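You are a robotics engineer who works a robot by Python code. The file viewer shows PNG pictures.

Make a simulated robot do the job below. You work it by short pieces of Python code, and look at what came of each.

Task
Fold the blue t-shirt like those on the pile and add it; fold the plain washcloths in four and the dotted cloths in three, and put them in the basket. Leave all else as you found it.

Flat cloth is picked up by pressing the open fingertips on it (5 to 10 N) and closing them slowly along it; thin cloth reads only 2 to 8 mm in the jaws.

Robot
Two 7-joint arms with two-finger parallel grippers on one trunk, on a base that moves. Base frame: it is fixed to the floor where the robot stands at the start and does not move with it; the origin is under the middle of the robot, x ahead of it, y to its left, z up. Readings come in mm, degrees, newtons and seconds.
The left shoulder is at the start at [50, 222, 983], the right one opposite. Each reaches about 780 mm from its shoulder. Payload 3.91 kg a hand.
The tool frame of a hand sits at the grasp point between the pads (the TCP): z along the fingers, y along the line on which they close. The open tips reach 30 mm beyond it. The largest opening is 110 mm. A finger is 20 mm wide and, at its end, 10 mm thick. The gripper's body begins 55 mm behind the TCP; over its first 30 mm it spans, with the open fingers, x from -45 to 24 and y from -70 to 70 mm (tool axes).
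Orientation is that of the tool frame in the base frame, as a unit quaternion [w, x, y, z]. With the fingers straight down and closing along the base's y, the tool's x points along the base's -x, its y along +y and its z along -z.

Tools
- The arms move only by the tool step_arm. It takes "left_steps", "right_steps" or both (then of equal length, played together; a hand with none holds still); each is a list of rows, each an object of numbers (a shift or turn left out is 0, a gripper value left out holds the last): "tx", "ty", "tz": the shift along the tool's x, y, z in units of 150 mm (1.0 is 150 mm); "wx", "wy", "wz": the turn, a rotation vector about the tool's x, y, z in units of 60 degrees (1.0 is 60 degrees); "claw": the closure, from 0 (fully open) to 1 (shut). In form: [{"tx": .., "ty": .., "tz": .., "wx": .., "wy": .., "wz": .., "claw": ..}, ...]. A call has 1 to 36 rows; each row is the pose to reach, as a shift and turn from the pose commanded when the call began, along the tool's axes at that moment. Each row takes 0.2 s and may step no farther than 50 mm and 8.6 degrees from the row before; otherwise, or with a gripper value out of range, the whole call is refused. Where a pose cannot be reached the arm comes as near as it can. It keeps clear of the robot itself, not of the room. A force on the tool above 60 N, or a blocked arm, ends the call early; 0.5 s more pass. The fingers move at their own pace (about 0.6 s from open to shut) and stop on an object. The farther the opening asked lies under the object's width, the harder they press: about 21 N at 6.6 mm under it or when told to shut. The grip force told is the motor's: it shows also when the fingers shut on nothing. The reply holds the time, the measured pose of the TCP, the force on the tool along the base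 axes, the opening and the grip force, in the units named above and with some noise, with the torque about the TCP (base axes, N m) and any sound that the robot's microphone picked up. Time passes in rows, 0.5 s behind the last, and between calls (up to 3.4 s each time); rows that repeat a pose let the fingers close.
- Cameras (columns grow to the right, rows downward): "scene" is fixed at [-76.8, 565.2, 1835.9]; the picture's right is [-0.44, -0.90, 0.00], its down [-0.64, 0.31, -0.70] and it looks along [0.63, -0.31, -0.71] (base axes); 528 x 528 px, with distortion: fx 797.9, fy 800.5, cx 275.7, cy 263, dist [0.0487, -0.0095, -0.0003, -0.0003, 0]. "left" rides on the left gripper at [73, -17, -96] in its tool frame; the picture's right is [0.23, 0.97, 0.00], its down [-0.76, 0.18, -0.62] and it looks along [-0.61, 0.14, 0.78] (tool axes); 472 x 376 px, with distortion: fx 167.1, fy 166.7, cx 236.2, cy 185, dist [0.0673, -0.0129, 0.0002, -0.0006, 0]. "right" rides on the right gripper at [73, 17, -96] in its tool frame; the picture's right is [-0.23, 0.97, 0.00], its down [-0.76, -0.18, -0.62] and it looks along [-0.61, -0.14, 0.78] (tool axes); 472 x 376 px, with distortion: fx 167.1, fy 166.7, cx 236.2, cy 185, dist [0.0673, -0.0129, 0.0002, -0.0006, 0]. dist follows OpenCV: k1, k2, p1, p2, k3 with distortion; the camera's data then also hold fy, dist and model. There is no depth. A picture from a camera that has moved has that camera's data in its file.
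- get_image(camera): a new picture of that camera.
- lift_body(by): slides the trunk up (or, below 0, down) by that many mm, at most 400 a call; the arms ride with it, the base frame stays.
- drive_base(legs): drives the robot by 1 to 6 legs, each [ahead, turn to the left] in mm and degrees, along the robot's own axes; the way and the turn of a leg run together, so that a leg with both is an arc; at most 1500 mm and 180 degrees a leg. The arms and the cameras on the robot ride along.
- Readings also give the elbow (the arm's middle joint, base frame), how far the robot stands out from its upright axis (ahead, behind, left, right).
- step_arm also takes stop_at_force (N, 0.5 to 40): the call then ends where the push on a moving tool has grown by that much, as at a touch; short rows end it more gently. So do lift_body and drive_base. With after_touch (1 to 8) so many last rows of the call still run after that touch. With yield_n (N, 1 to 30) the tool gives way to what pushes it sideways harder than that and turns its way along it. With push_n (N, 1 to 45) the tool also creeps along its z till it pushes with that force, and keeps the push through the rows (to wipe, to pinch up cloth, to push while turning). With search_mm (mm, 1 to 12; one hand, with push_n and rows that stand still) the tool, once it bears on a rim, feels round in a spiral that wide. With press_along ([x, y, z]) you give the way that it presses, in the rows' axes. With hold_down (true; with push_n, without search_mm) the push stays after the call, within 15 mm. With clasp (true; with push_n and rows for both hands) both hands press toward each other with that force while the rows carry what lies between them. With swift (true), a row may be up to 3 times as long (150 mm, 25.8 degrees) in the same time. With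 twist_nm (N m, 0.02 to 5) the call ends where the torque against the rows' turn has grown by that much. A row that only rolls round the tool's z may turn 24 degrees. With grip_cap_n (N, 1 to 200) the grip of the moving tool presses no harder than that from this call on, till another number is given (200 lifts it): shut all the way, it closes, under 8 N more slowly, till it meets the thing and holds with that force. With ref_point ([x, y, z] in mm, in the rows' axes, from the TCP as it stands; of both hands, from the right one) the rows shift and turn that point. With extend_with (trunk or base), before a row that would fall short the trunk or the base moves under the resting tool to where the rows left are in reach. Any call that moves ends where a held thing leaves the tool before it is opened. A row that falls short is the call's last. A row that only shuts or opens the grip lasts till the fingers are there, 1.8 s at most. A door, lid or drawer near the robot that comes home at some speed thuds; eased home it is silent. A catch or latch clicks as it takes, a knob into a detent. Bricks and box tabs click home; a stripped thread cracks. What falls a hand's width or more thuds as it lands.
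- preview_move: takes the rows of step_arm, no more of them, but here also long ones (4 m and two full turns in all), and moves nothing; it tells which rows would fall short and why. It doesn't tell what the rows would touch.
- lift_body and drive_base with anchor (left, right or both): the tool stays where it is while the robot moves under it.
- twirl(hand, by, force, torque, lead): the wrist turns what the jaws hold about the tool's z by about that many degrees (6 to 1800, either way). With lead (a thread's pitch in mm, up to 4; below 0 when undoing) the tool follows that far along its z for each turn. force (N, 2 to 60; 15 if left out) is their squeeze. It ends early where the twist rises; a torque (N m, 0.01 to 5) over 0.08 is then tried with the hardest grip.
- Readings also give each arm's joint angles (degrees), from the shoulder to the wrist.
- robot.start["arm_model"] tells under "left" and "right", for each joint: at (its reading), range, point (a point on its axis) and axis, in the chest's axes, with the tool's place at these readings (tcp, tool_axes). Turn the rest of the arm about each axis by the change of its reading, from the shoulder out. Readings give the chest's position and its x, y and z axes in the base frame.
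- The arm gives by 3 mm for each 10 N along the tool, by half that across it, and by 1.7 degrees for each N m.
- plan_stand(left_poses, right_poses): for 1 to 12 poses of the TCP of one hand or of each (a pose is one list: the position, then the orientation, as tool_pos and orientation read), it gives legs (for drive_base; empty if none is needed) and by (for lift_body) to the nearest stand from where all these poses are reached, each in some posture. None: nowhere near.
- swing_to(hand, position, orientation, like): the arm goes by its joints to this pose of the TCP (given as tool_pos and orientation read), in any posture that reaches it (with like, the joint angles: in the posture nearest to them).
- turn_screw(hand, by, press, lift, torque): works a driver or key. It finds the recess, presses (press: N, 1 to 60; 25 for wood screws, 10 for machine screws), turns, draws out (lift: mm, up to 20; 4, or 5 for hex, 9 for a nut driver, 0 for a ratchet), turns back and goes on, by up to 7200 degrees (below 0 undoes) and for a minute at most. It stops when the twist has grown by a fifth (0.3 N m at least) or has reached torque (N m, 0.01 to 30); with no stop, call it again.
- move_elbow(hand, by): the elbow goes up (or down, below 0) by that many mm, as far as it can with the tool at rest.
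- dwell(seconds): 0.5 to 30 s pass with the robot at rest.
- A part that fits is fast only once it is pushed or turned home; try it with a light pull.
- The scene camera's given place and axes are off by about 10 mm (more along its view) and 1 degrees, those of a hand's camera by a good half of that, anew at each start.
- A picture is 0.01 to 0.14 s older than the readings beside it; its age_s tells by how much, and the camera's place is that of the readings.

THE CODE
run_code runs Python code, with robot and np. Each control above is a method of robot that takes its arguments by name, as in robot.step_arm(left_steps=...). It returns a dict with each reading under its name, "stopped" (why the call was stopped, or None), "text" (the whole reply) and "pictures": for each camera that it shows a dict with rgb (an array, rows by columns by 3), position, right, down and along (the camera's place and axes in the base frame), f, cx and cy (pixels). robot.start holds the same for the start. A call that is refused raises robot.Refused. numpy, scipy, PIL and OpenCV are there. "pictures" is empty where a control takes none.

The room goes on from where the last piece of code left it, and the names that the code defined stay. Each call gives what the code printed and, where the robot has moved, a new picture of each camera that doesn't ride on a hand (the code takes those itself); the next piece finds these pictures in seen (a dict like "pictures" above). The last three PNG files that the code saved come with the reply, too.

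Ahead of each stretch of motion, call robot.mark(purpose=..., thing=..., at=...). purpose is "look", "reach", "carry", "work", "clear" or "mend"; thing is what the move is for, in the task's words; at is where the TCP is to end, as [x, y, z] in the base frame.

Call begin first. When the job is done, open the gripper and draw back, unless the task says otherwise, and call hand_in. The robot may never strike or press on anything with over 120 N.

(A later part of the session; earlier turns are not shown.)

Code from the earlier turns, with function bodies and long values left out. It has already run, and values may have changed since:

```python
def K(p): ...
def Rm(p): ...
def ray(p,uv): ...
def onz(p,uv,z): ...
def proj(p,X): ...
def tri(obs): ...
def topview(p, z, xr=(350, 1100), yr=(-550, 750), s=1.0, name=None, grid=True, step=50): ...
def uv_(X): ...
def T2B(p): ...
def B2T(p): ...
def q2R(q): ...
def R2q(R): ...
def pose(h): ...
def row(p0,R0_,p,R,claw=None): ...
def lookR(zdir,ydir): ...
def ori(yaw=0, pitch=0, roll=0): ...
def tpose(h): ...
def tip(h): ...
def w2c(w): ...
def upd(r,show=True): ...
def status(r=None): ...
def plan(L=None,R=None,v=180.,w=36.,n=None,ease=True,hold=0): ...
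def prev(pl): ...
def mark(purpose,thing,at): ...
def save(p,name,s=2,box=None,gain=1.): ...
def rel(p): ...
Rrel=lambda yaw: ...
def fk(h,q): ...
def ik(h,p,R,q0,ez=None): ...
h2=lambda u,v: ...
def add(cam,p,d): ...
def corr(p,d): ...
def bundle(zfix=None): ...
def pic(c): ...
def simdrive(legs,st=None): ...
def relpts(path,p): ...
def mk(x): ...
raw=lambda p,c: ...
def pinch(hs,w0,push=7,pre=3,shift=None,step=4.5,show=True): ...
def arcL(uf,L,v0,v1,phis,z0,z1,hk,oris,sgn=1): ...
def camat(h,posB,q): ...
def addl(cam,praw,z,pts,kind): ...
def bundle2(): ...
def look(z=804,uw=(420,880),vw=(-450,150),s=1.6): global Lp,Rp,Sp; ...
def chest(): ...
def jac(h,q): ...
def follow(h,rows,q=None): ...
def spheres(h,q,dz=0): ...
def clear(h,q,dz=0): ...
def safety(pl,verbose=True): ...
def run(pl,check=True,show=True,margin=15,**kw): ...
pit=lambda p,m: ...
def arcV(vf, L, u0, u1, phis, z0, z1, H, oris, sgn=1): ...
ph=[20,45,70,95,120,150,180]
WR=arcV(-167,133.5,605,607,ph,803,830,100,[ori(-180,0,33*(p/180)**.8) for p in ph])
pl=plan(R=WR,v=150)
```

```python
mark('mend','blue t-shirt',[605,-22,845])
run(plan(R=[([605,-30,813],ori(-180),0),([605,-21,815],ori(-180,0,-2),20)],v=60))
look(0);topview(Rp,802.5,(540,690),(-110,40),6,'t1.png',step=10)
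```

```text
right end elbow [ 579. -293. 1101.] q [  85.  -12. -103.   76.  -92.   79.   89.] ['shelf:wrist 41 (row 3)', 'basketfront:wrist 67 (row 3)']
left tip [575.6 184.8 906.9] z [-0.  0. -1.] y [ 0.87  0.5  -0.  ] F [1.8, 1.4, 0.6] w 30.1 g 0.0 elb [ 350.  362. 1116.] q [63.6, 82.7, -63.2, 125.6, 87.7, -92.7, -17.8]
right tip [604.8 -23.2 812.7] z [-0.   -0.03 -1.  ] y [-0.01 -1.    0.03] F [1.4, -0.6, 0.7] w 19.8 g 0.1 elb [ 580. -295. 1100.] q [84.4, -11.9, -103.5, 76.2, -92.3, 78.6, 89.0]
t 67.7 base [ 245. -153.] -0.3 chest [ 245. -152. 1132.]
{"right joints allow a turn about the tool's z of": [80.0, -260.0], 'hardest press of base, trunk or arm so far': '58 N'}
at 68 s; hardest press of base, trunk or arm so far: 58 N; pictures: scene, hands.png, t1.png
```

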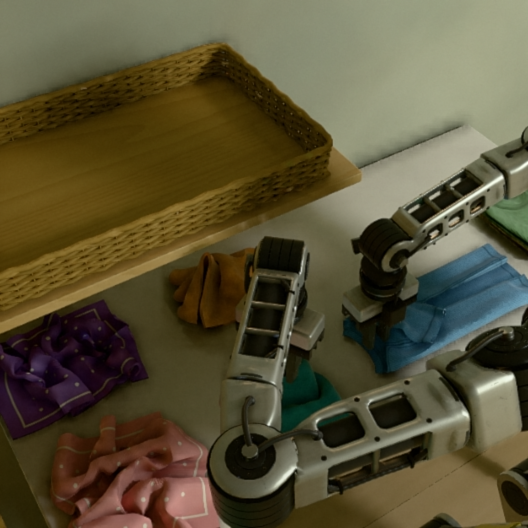

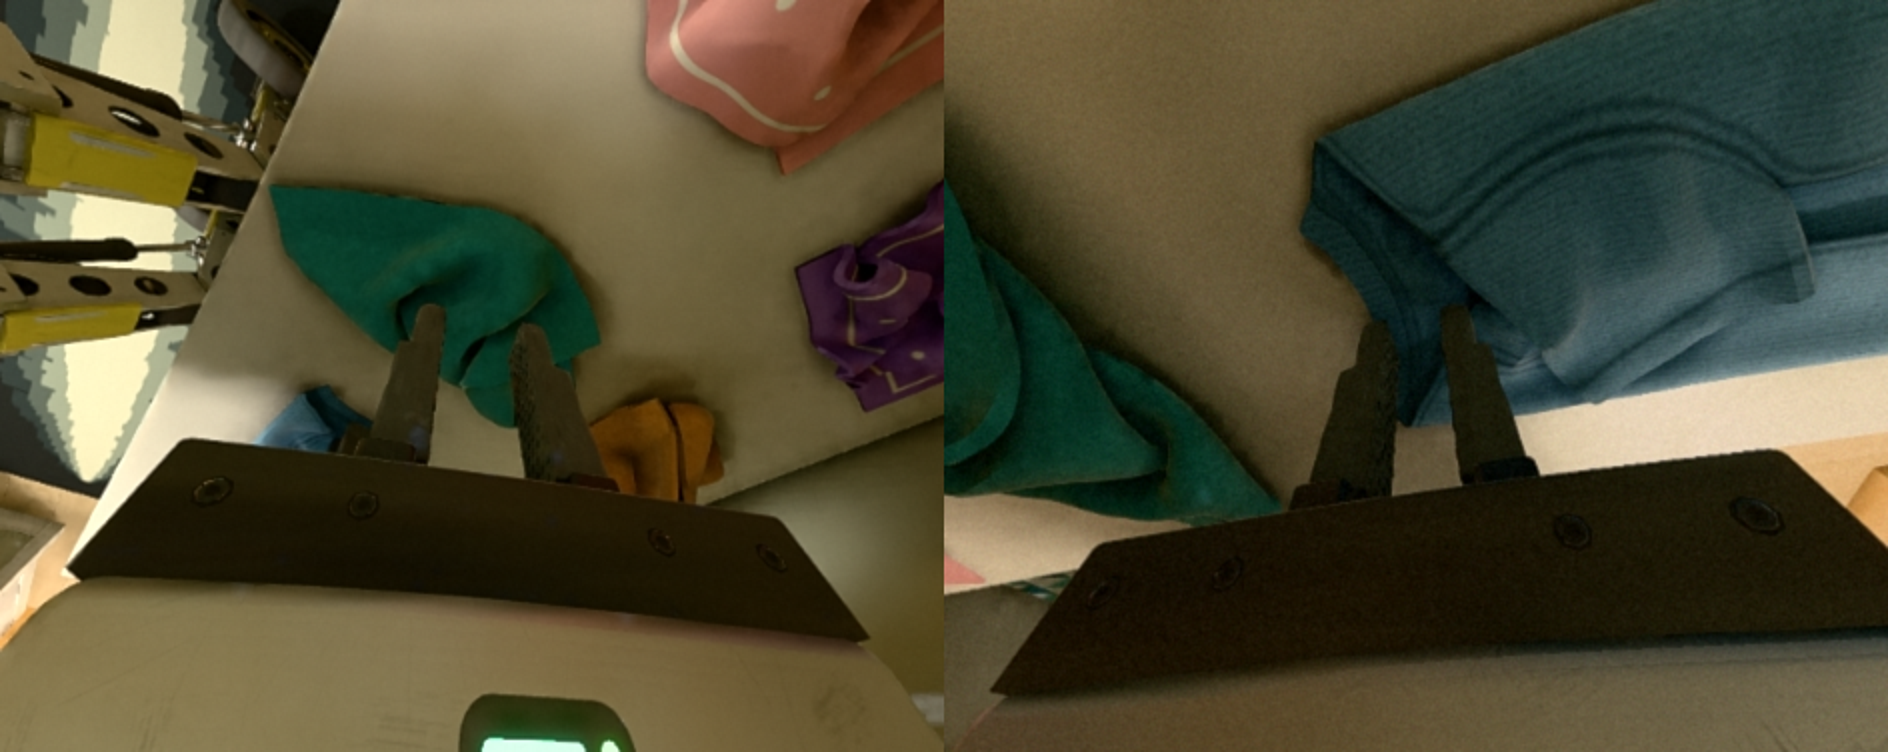

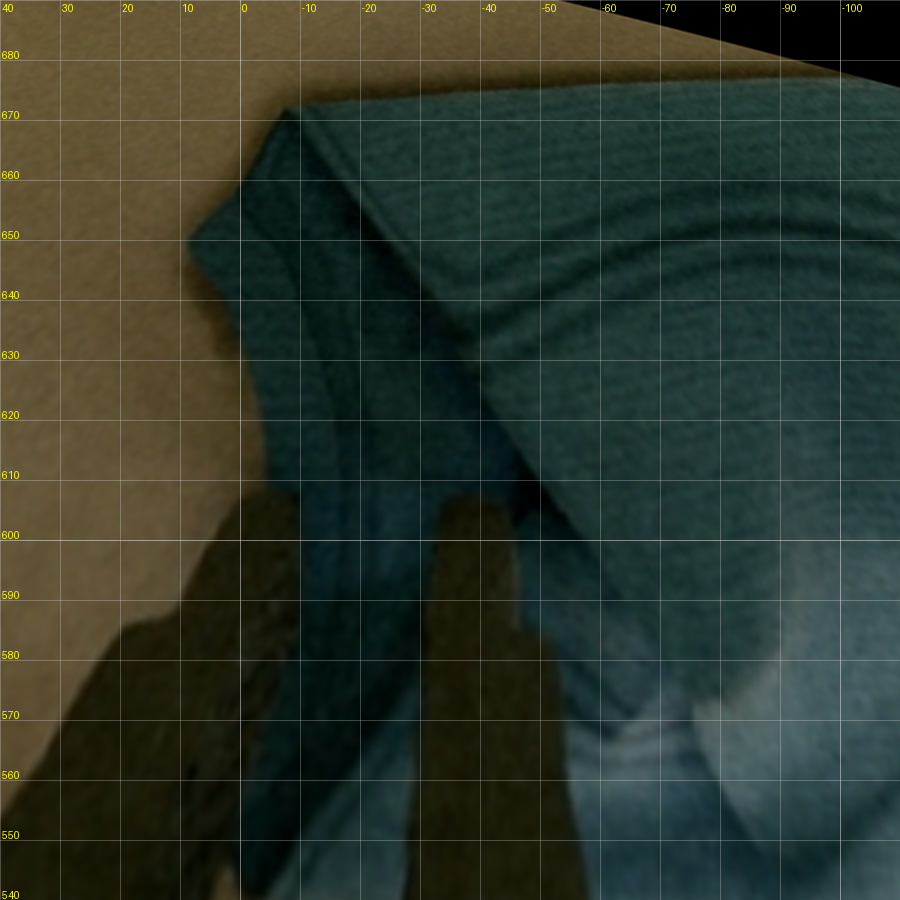

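```python
mark('mend','blue t-shirt',[612,-19.5,832])
run(plan(R=[([612,-19.5,809],ori(-180,0,-.7),20),([612,-19.5,801.5],None,20)],v=50),show=False)
r=pinch(['right'],20,push=8,pre=2,shift=dict(right=1),step=4)
look(0)
```

```text
right end elbow [ 579. -295. 1092.] q [  83.  -12. -104.   74.  -93.   77.   87.] ['shelf:wrist 40 (row 1)', 'basketfront:wrist 67 (row 1)']
left tip [575.3 184.7 907. ] z [-0.  0. -1.] y [0.87 0.5  0.  ] F [1.2, 1.4, 0.9] w 30.1 g 0.1 elb [ 350.  362. 1116.] q [63.6, 82.7, -63.2, 125.6, 87.7, -92.7, -17.8]
right tip [612.6 -26.6 801.7] z [ 0.   -0.02 -1.  ] y [ 0.   -1.    0.02] F [-0.7, 1.7, 8.6] w 0.0 g 16.8 elb [ 580. -301. 1094.] q [83.3, -10.8, -104.4, 75.8, -93.7, 76.6, 87.6]
t 70.6 base [ 245. -153.] -0.3 chest [ 244. -152. 1132.]
{"right joints allow a turn about the tool's z of": [80.0, -260.0], 'hardest press of base, trunk or arm so far': '58 N'}
at 71 s; hardest press of base, trunk or arm so far: 58 N; pictures: scene, hands.png
```

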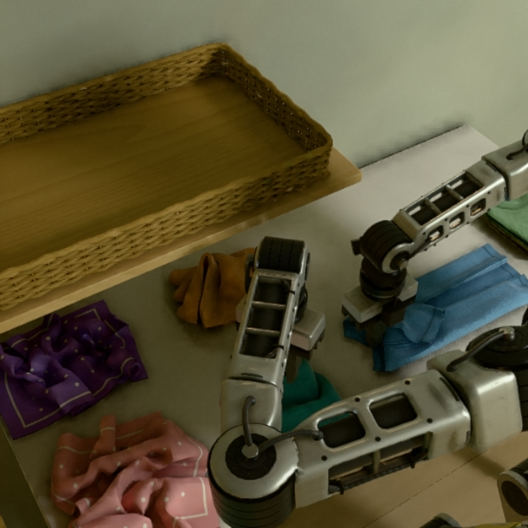

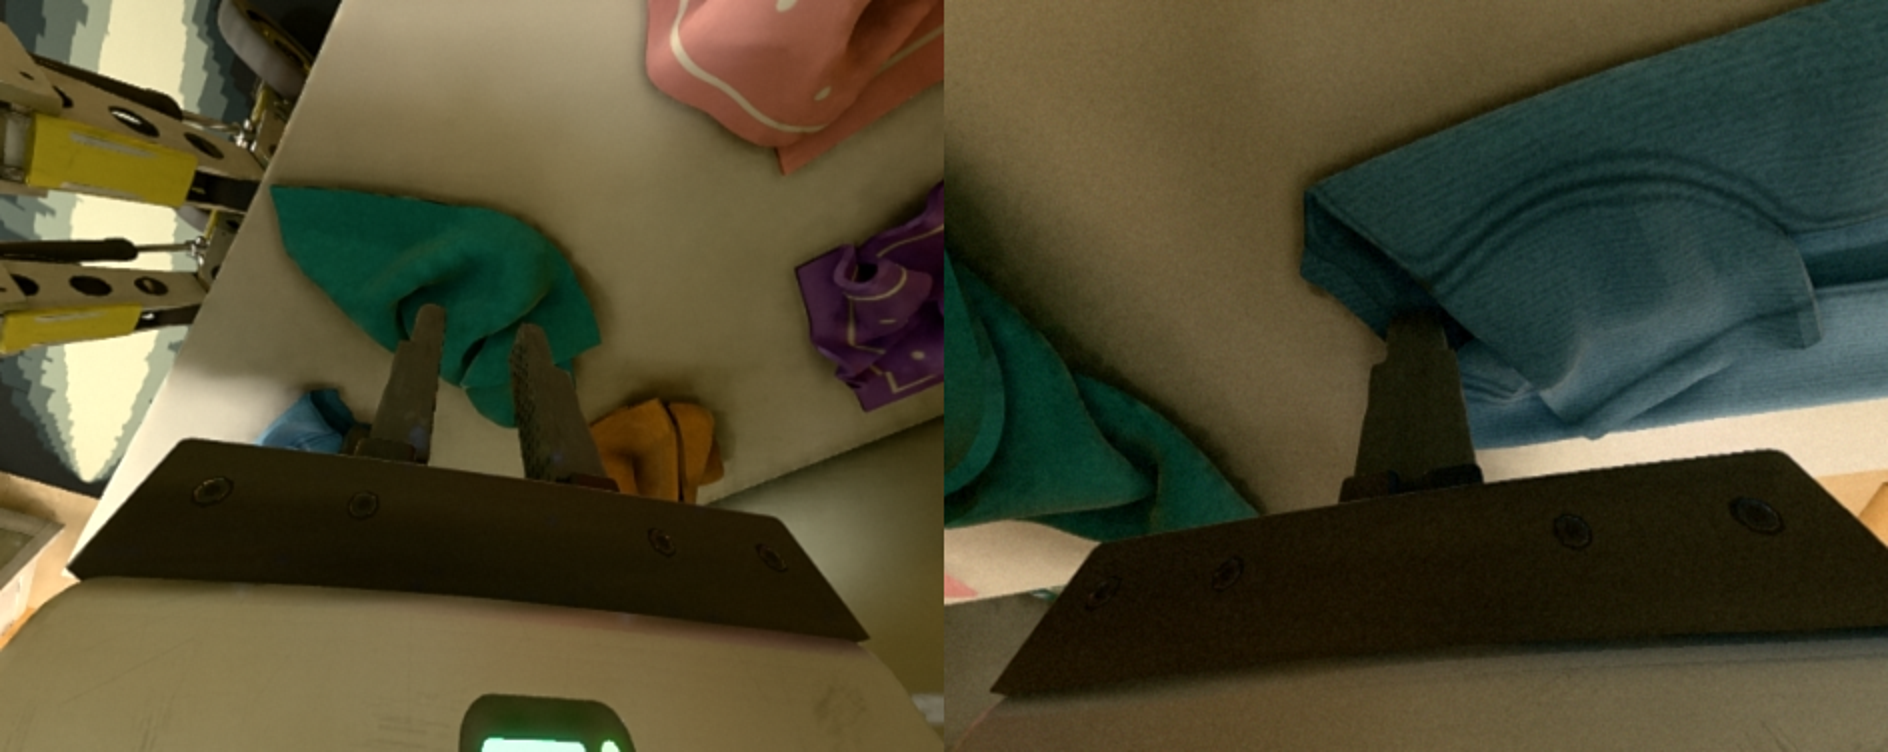

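```python
mark('mend','blue t-shirt',[612,-36,852])
run(plan(R=[([612,-27,814],ori(-180),0),([612,-33,824],ori(-180,0,0),34)],v=60))
look(0);Rb=dict(Rp);Rb['rgb']=np.clip(Rp['rgb']*2.2,0,255).astype(np.uint8);topview(Rb,802.5,(540,690),(-110,40),6,'t1.png',step=10);save(Rp,'a.png',7,(160,80,310,220),2.2)
```

```text
right end elbow [ 585. -314. 1106.] q [  86.   -8. -102.   80.  -92.   78.   88.] ['shelf:wrist 30 (row 4)', 'basketfront:wrist 63 (row 4)']
left tip [575.6 184.8 906.9] z [-0.01  0.01 -1.  ] y [ 0.87  0.5  -0.  ] F [1.0, 1.7, 0.7] w 30.1 g 0.0 elb [ 350.  362. 1116.] q [63.6, 82.7, -63.2, 125.6, 87.7, -92.7, -17.8]
right tip [612.  -33.4 820.1] z [-0.   -0.01 -1.  ] y [ 0.   -1.    0.01] F [0.1, 2.6, 0.2] w 33.9 g 0.2 elb [ 585. -313. 1104.] q [85.3, -8.5, -102.7, 79.3, -92.4, 77.7, 88.4]
t 71.9 base [ 245. -153.] -0.3 chest [ 245. -152. 1132.]
{"right joints allow a turn about the tool's z of": [80.0, -260.0], 'hardest press of base, trunk or arm so far': '58 N'}
at 72 s; hardest press of base, trunk or arm so far: 58 N; pictures: scene, hands.png, t1.png, a.png
```

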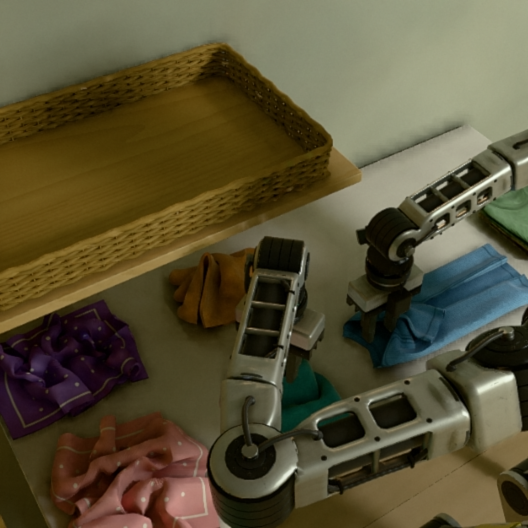

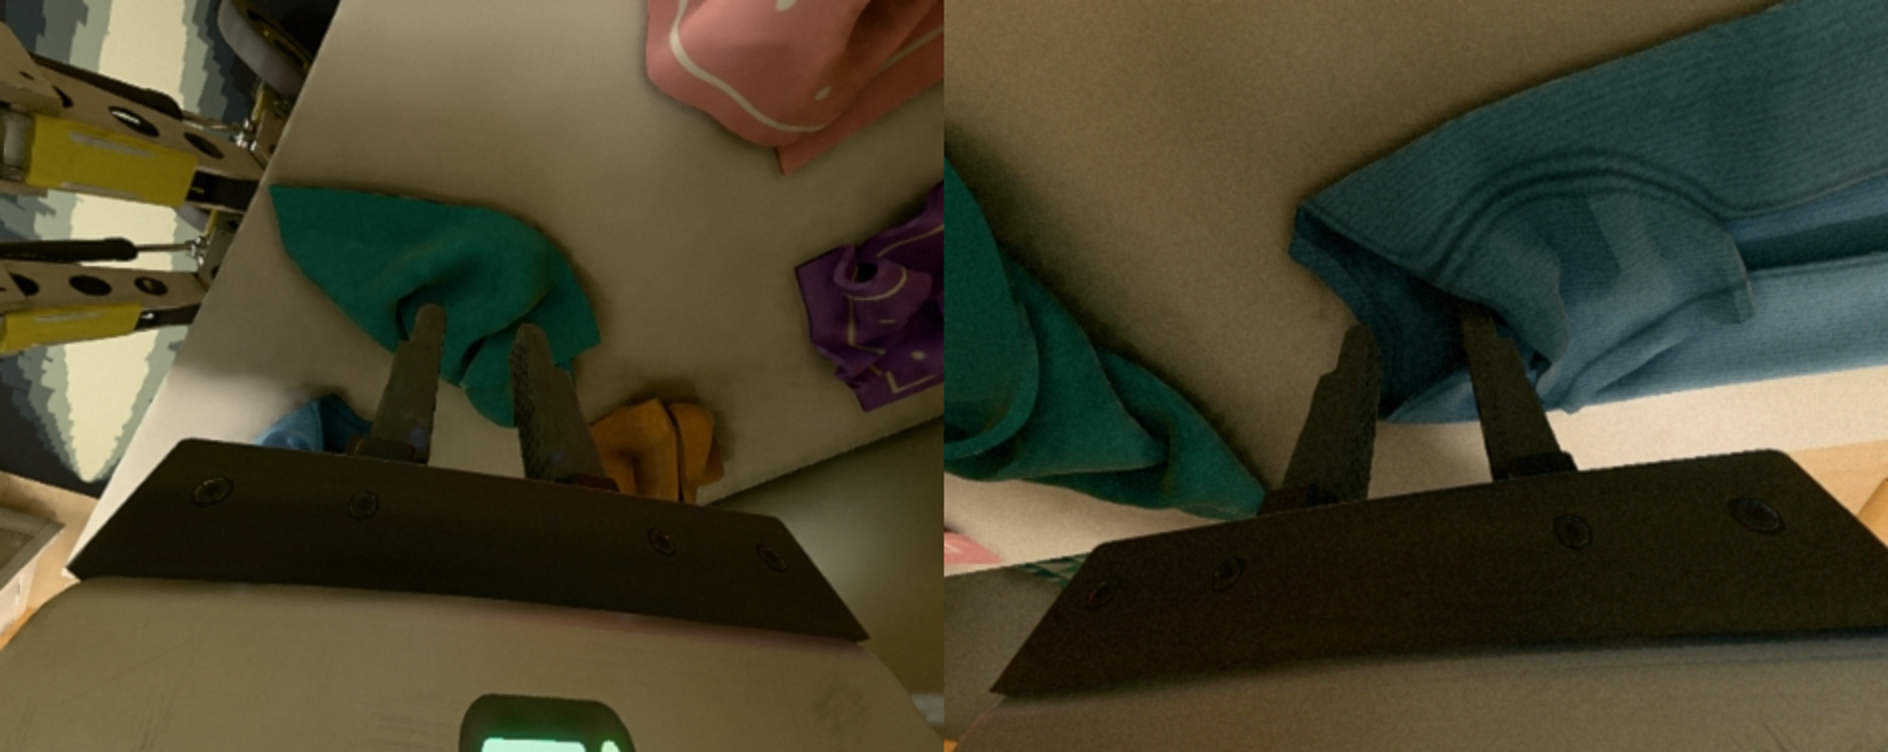

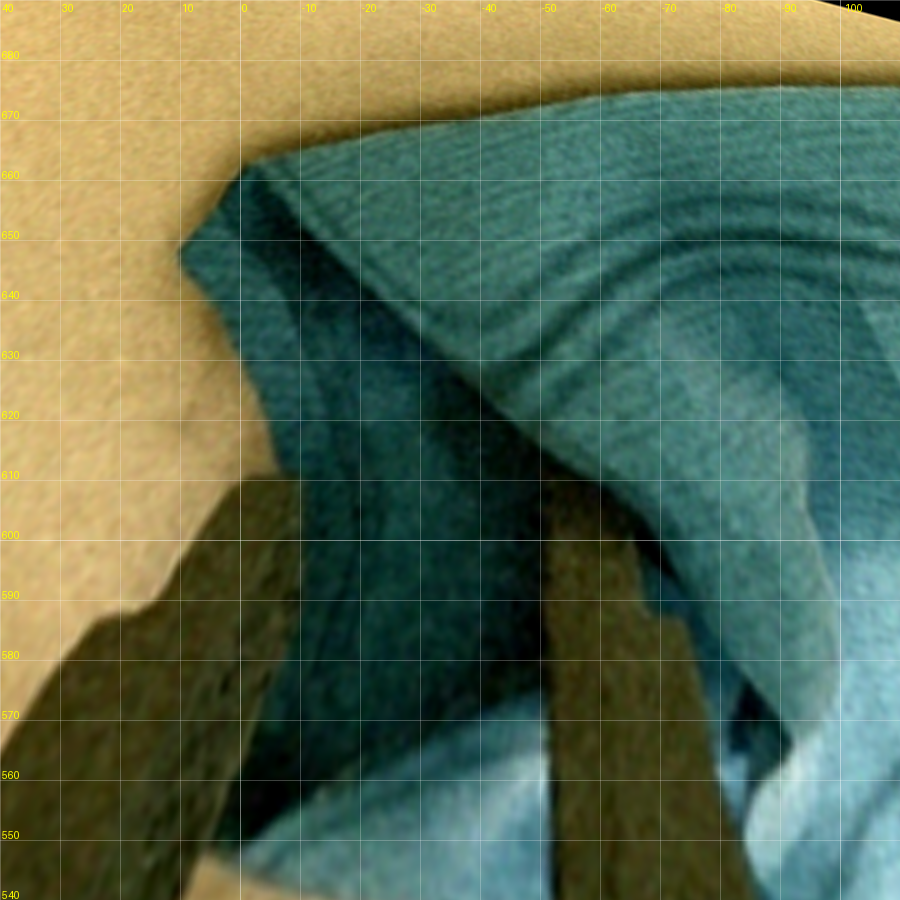

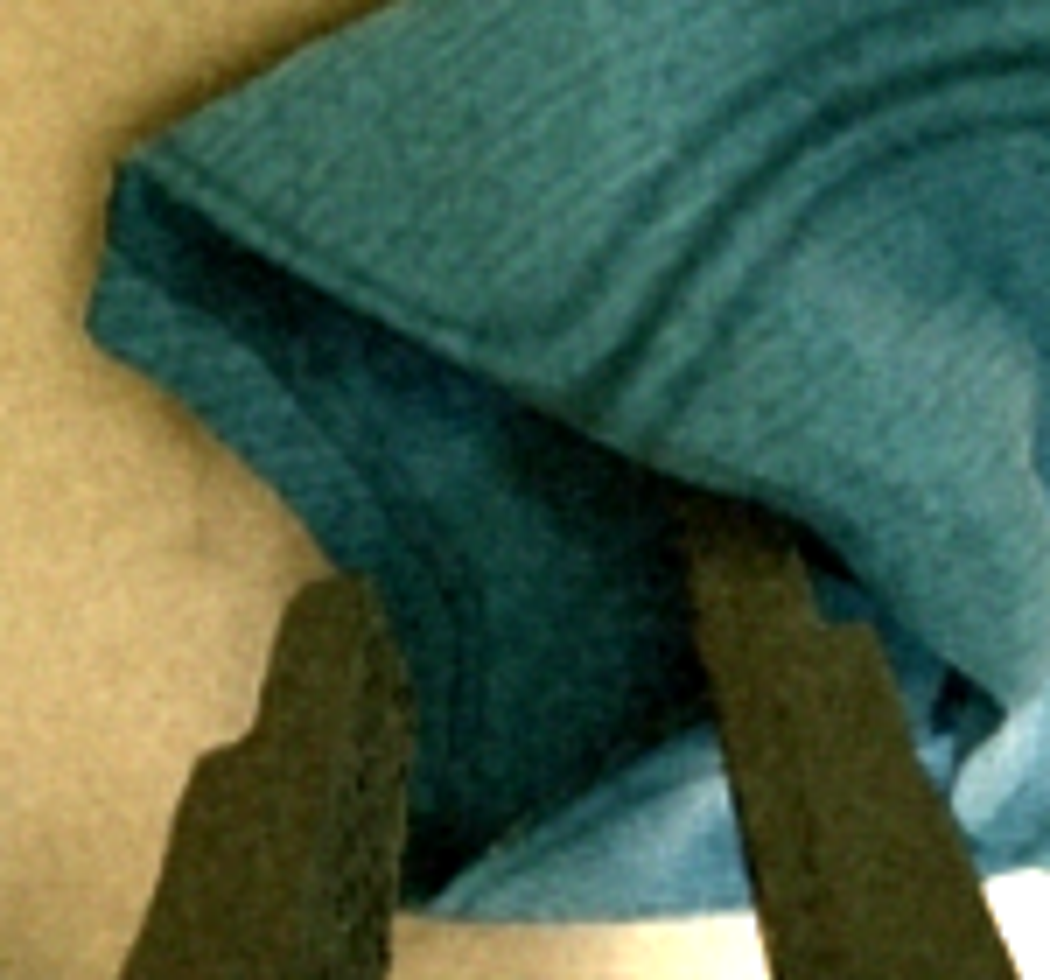

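```python
mark('mend','blue t-shirt',[611,-27,831])
run(plan(R=[([611,-30,810],ori(-180,0,0),34),([611,-27,803],ori(-180,0,0),30),([611,-27,800.5],ori(-180,0,0),30)],v=50))
print(tpose('right')[1].apply([0,0,1]).round(4))
r=pinch(['right'],30,push=12,pre=3,shift=dict(right=0.5),step=4)
print(tpose('right')[1].apply([0,0,1]).round(4))
look(0)
```

```text
right end elbow [ 582. -305. 1093.] q [  83.  -10. -104.   77.  -94.   76.   88.] ['shelf:wrist 35 (row 1)', 'basketfront:wrist 67 (row 1)']
left tip [575.4 184.7 907. ] z [-0.01  0.01 -1.  ] y [ 0.87  0.5  -0.  ] F [1.0, 1.8, 0.7] w 30.1 g 0.0 elb [ 350.  362. 1116.] q [63.6, 82.7, -63.2, 125.6, 87.7, -92.7, -17.8]
right tip [610.7 -27.6 802.3] z [-0.  0. -1.] y [ 0. -1. -0.] F [1.1, -0.8, 5.7] w 30.1 g 0.0 elb [ 582. -306. 1093.] q [83.2, -9.8, -104.0, 77.1, -93.7, 76.0, 88.0]
t 73.0 base [ 245. -153.] -0.3 chest [ 245. -153. 1132.]
{"right joints allow a turn about the tool's z of": [80.0, -260.0], 'hardest press of base, trunk or arm so far': '58 N'}
[-0.0019  0.0021 -1.    ]
left tip [575.3 184.7 907. ] z [-0.  0. -1.] y [0.87 0.5  0.  ] F [0.9, 1.9, 0.7] w 30.1 g 0.1 elb [ 350.  362. 1116.] q [63.6, 82.7, -63.2, 125.6, 87.7, -92.7, -17.8]
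right tip [611.3 -32.  802.1] z [ 0.    0.01 -1.  ] y [ 0.   -1.   -0.01] F [-0.1, 3.9, 12.3] w 3.7 g 7.4 elb [ 584. -314. 1093.] q [83.2, -8.3, -104.0, 78.8, -94.2, 75.1, 88.1]
t 80.1 base [ 245. -153.] -0.3 chest [ 244. -152. 1132.]
{"right joints allow a turn about the tool's z of": [80.0, -260.0], 'hardest press of base, trunk or arm so far': '58 N'}
[ 9.000e-04  1.400e-02 -9.999e-01]
at 80 s; hardest press of base, trunk or arm so far: 58 N; pictures: scene, hands.png
```

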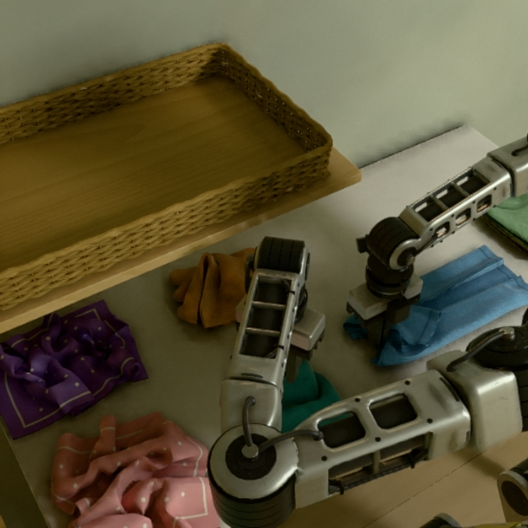

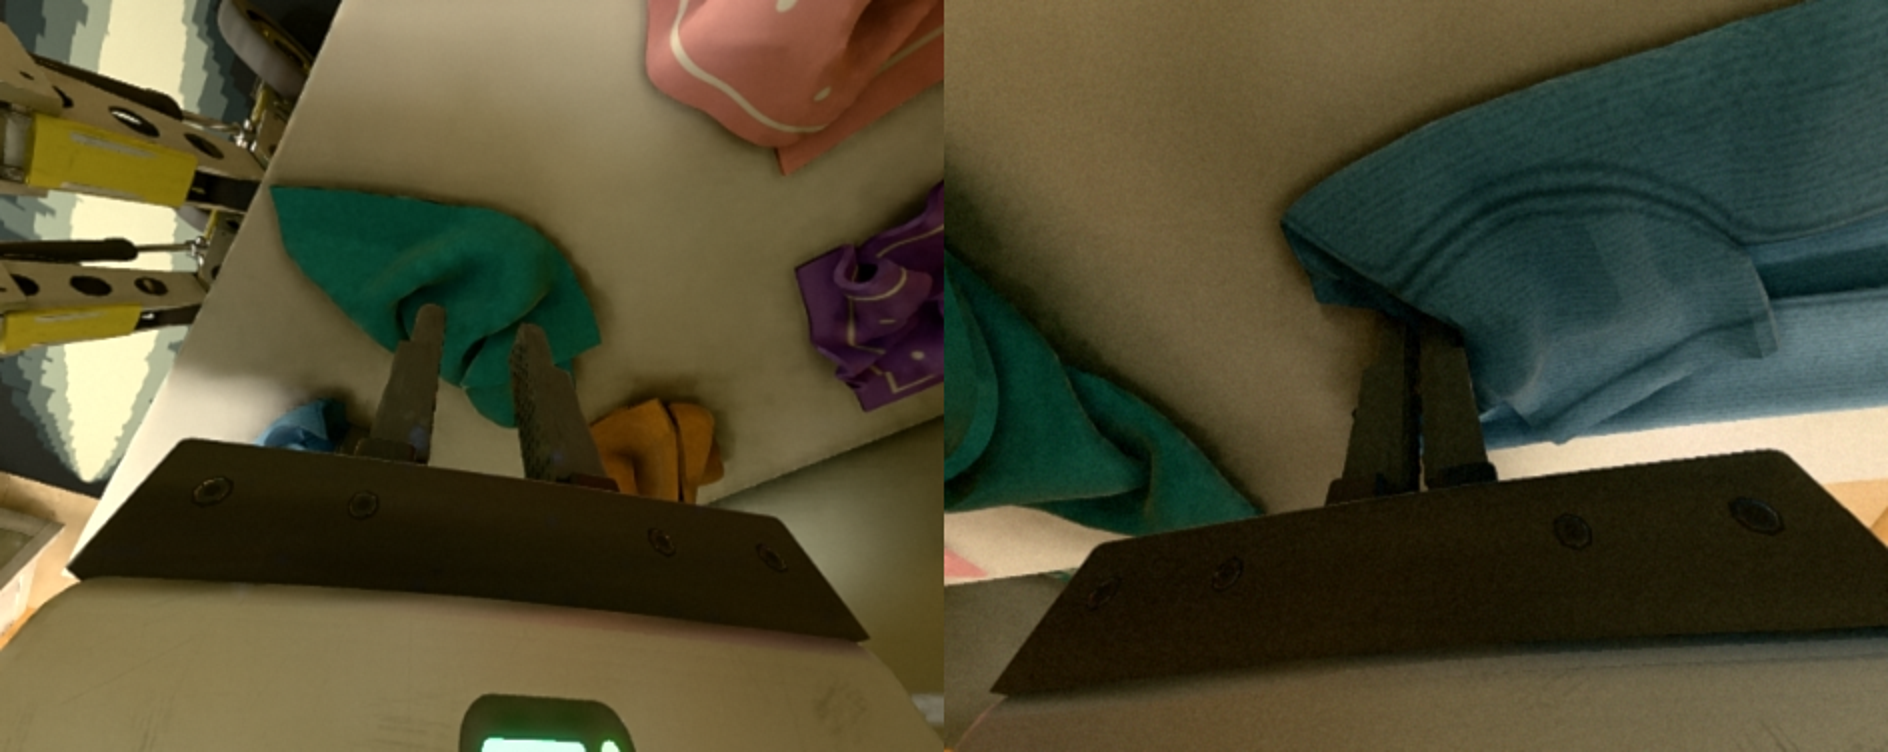

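```python
topview(Sp,806,(480,780),(-380,80),2.0,'t1.png')
ph=[20,45,70,95,120,150,180]
WR=arcV(-160,128,611,609,ph,803,830,100,[ori(-180,0,33*(p/180)**.8) for p in ph])
mark('work','blue t-shirt',[609,-304,855])
run(plan(R=WR[:4],v=150))
look(0);save(Sp,'a.png',5,(328,200,528,400),1.4)
```

```text
right end elbow [ 550. -528. 1131.] q [ 90.  35. -92. 117. -88.  69.  81.] ['shelf:wrist 32 (row 2)', 'basketfront:wrist 70 (row 2)']
left tip [575.6 184.9 906.8] z [-0.  0. -1.] y [ 0.87  0.5  -0.  ] F [0.9, 0.6, 0.8] w 30.1 g 0.1 elb [ 350.  362. 1116.] q [63.6, 82.7, -63.2, 125.6, 87.7, -92.7, -17.8]
right tip [ 608.5 -172.3  912.9] z [-0.    0.33 -0.94] y [-0.01 -0.94 -0.33] F [1.6, -0.1, 0.2] w 2.6 g 5.2 elb [ 550. -528. 1128.] q [89.1, 34.5, -91.4, 116.9, -88.7, 69.5, 82.0]
t 82.4 base [ 245. -153.] -0.3 chest [ 245. -152. 1132.]
{"right joints allow a turn about the tool's z of": [90.0, -250.0], 'hardest press of base, trunk or arm so far': '58 N'}
at 82 s; hardest press of base, trunk or arm so far: 58 N; pictures: scene, t1.png, hands.png, a.png
```

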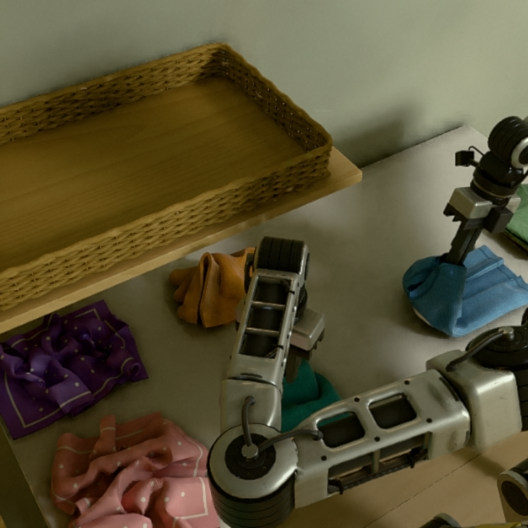

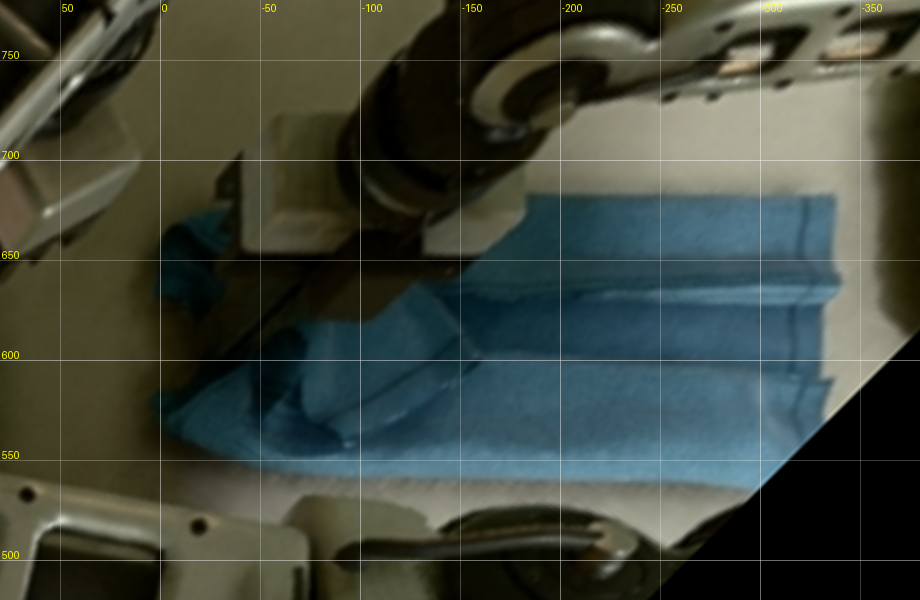

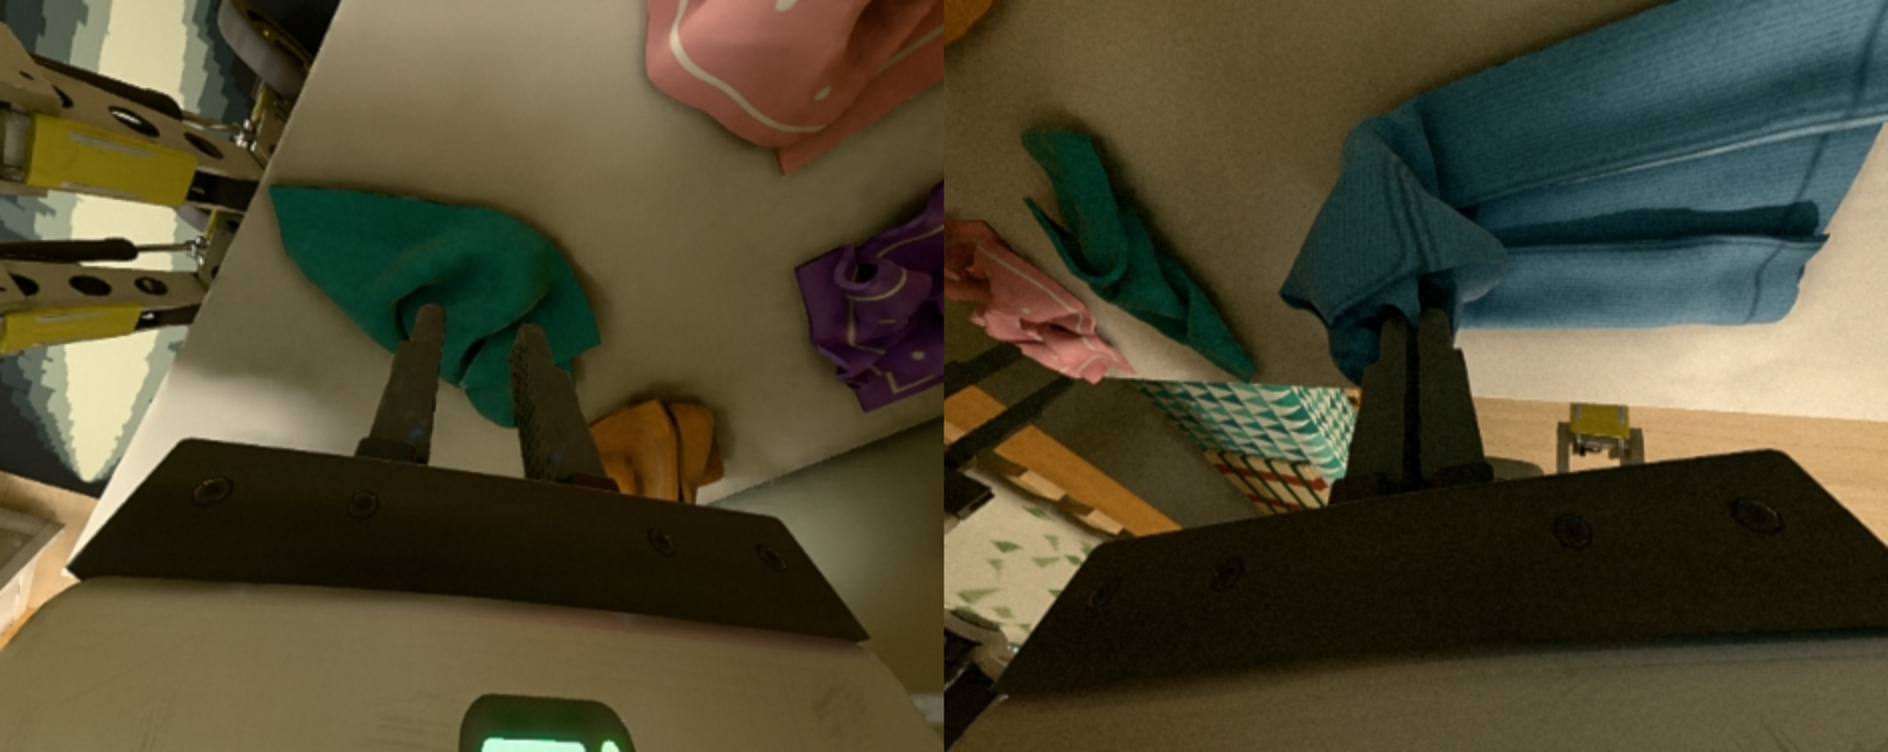

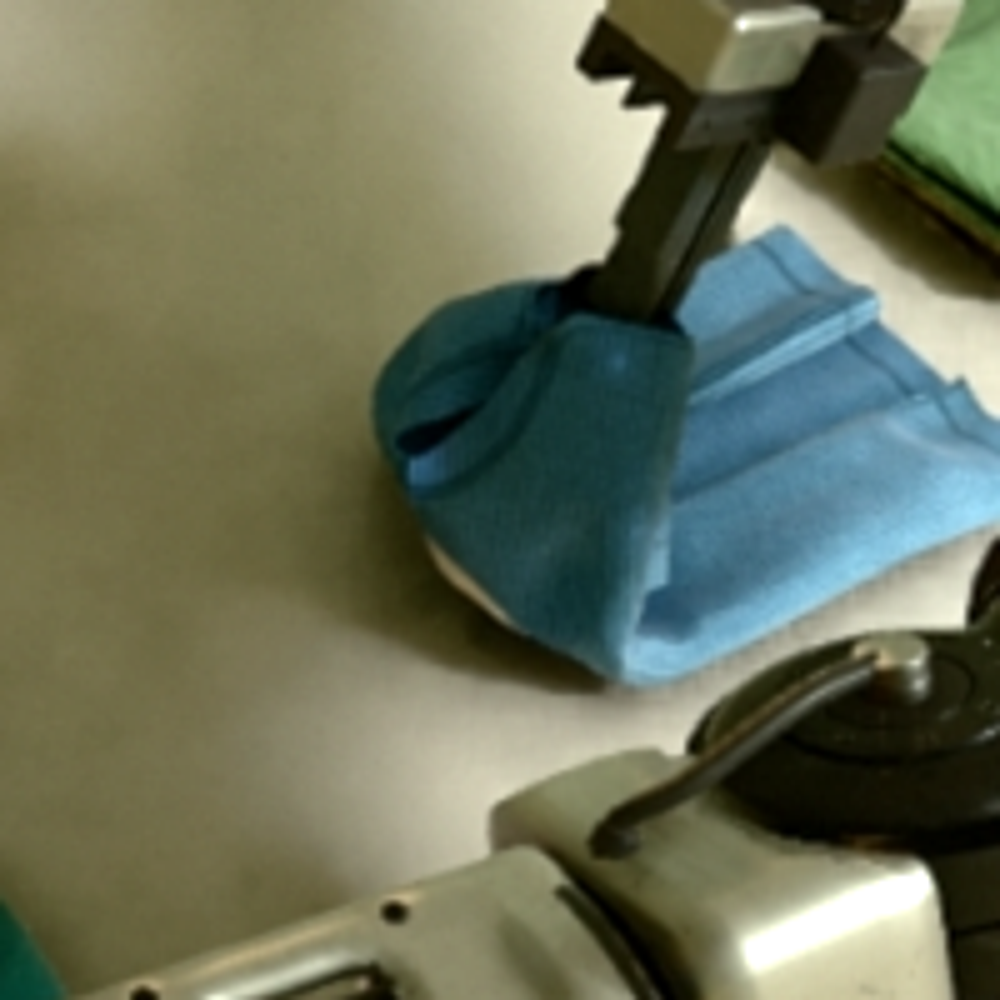

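```python
run(plan(R=WR[4:],v=130))
look(0);save(Sp,'a.png',5,(328,200,528,400),1.4);topview(Rp,818,(480,740),(-400,-100),3,'t1.png')
```

```text
right end elbow [ 440. -631. 1084.] q [ 72.  63. -93. 118. -84.  51.  46.] ['table:hand 69 (row 8)']
left tip [575.5 184.9 906.8] z [-0.  0. -1.] y [ 0.87  0.5  -0.  ] F [0.6, 2.3, 1.6] w 30.1 g 0.0 elb [ 350.  362. 1116.] q [63.5, 82.7, -63.3, 125.6, 87.6, -92.6, -17.8]
right tip [ 610.1 -287.7  829.4] z [ 0.    0.54 -0.84] y [ 0.   -0.84 -0.54] F [0.1, 0.3, 1.1] w 2.6 g 5.7 elb [ 442. -630. 1086.] q [72.7, 62.5, -93.9, 117.4, -84.0, 50.7, 46.4]
t 84.4 base [ 245. -153.] -0.3 chest [ 245. -152. 1133.]
{"right joints allow a turn about the tool's z of": [120.0, -220.0], 'hardest press of base, trunk or arm so far': '58 N'}
at 84 s; hardest press of base, trunk or arm so far: 58 N; pictures: scene, hands.png, a.png, t1.png
```

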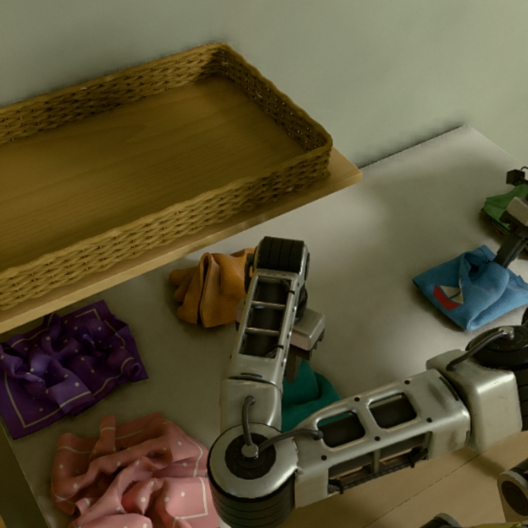

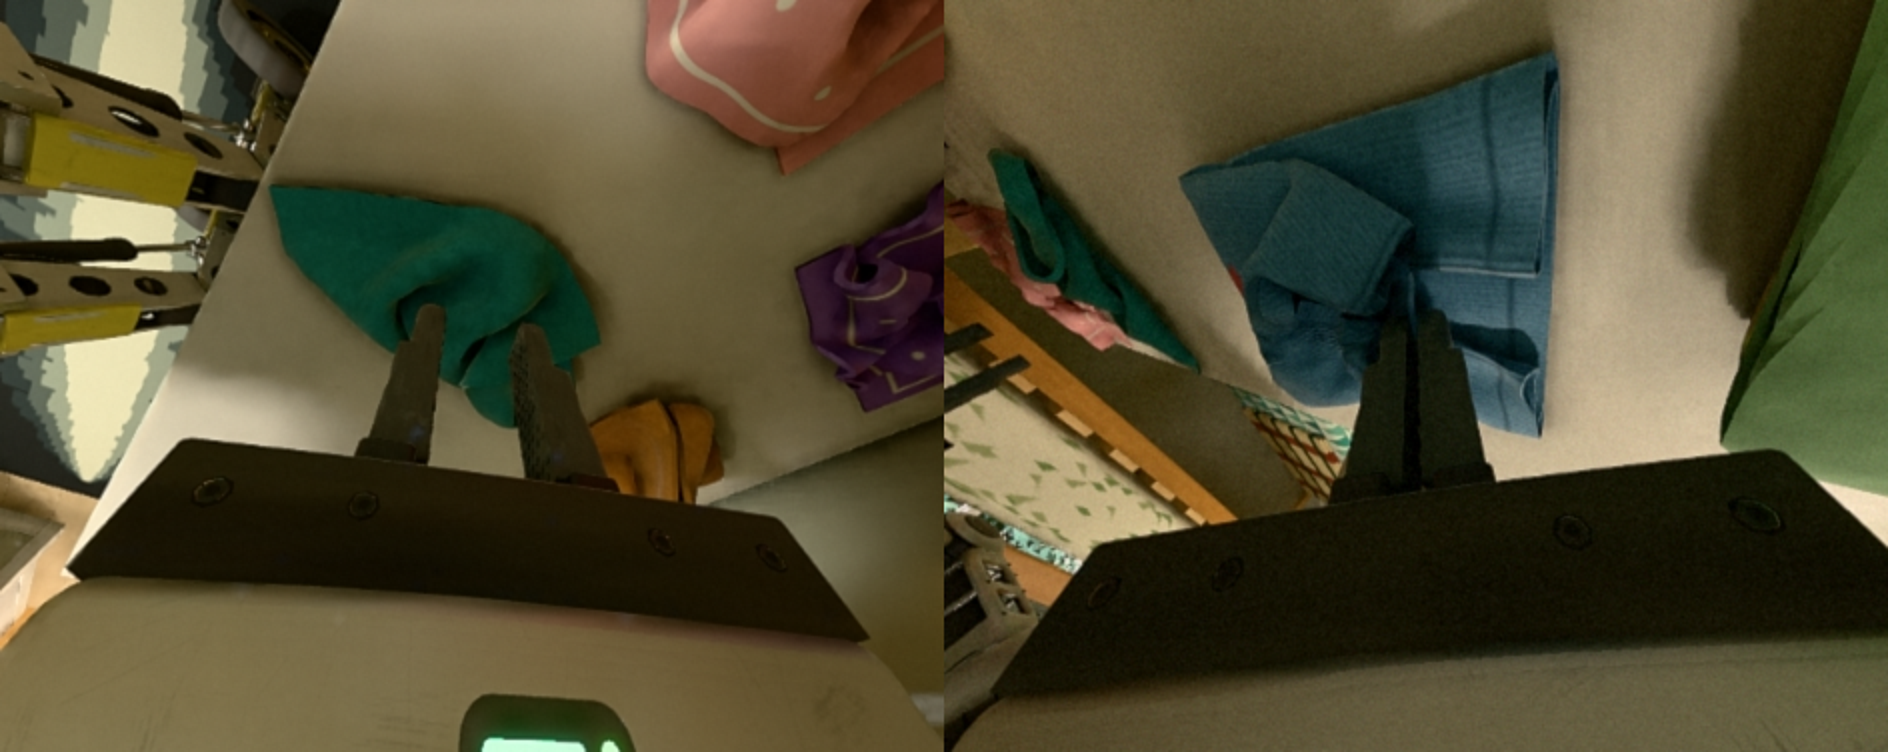

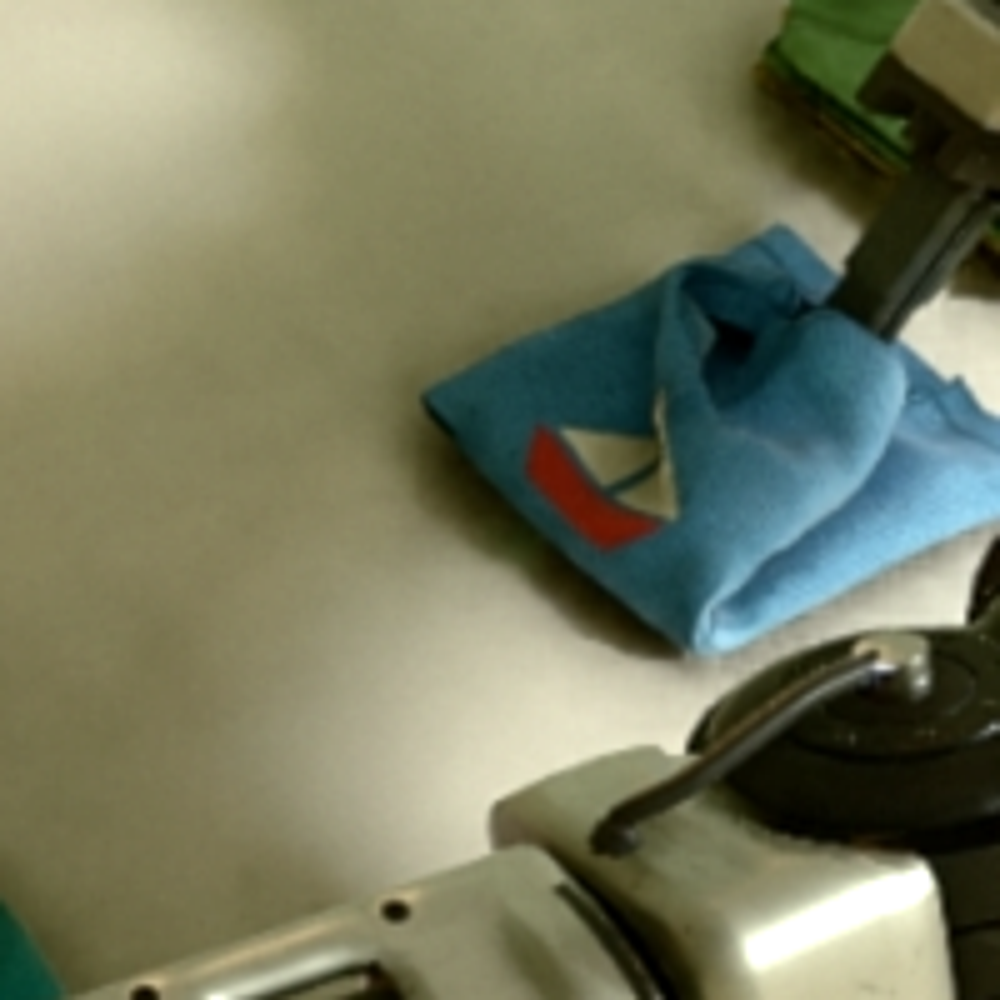

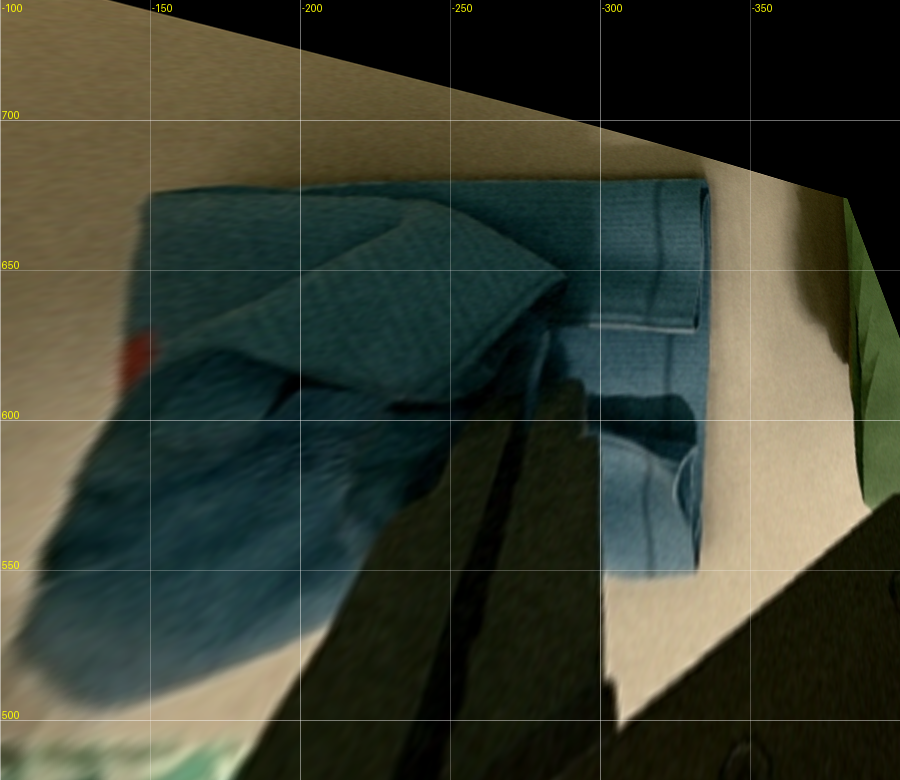

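```python
mark('clear','blue t-shirt',[610,-320,910])
run(plan(R=[([610,-298,826],None,3),([610,-300,827],None,16),([610,-335,830],ori(-180,0,33),18),([610,-345,850],ori(-180,0,25),20),([610,-310,890],ori(-180,0,0),30)],v=100))
look(0);save(Sp,'a.png',5,(328,200,528,400),1.4);topview(Rp,822,(480,740),(-400,-100),3,'t1.png')
```

```text
right end elbow [ 510. -580. 1130.] q [ 90.  47. -94. 121. -93.  86.  74.] ['table:hand 66 (row 1)']
left tip [575.2 184.7 906.6] z [-0.  0. -1.] y [ 0.87  0.5  -0.  ] F [-0.4, 1.3, 1.4] w 30.1 g 0.0 elb [ 350.  362. 1117.] q [64.6, 82.9, -64.5, 125.7, 87.6, -92.4, -17.8]
right tip [ 610.  -310.8  890.3] z [ 0.  0. -1.] y [-0.01 -1.   -0.  ] F [0.9, 1.0, 1.2] w 29.1 g 0.0 elb [ 509. -581. 1132.] q [90.1, 47.5, -94.9, 121.2, -92.4, 85.6, 73.9]
t 86.9 base [ 245. -153.] -0.3 chest [ 245. -152. 1133.]
{"right joints allow a turn about the tool's z of": [100.0, -240.0], 'hardest press of base, trunk or arm so far': '58 N'}
at 87 s; hardest press of base, trunk or arm so far: 58 N; pictures: scene, hands.png, a.png, t1.png
```

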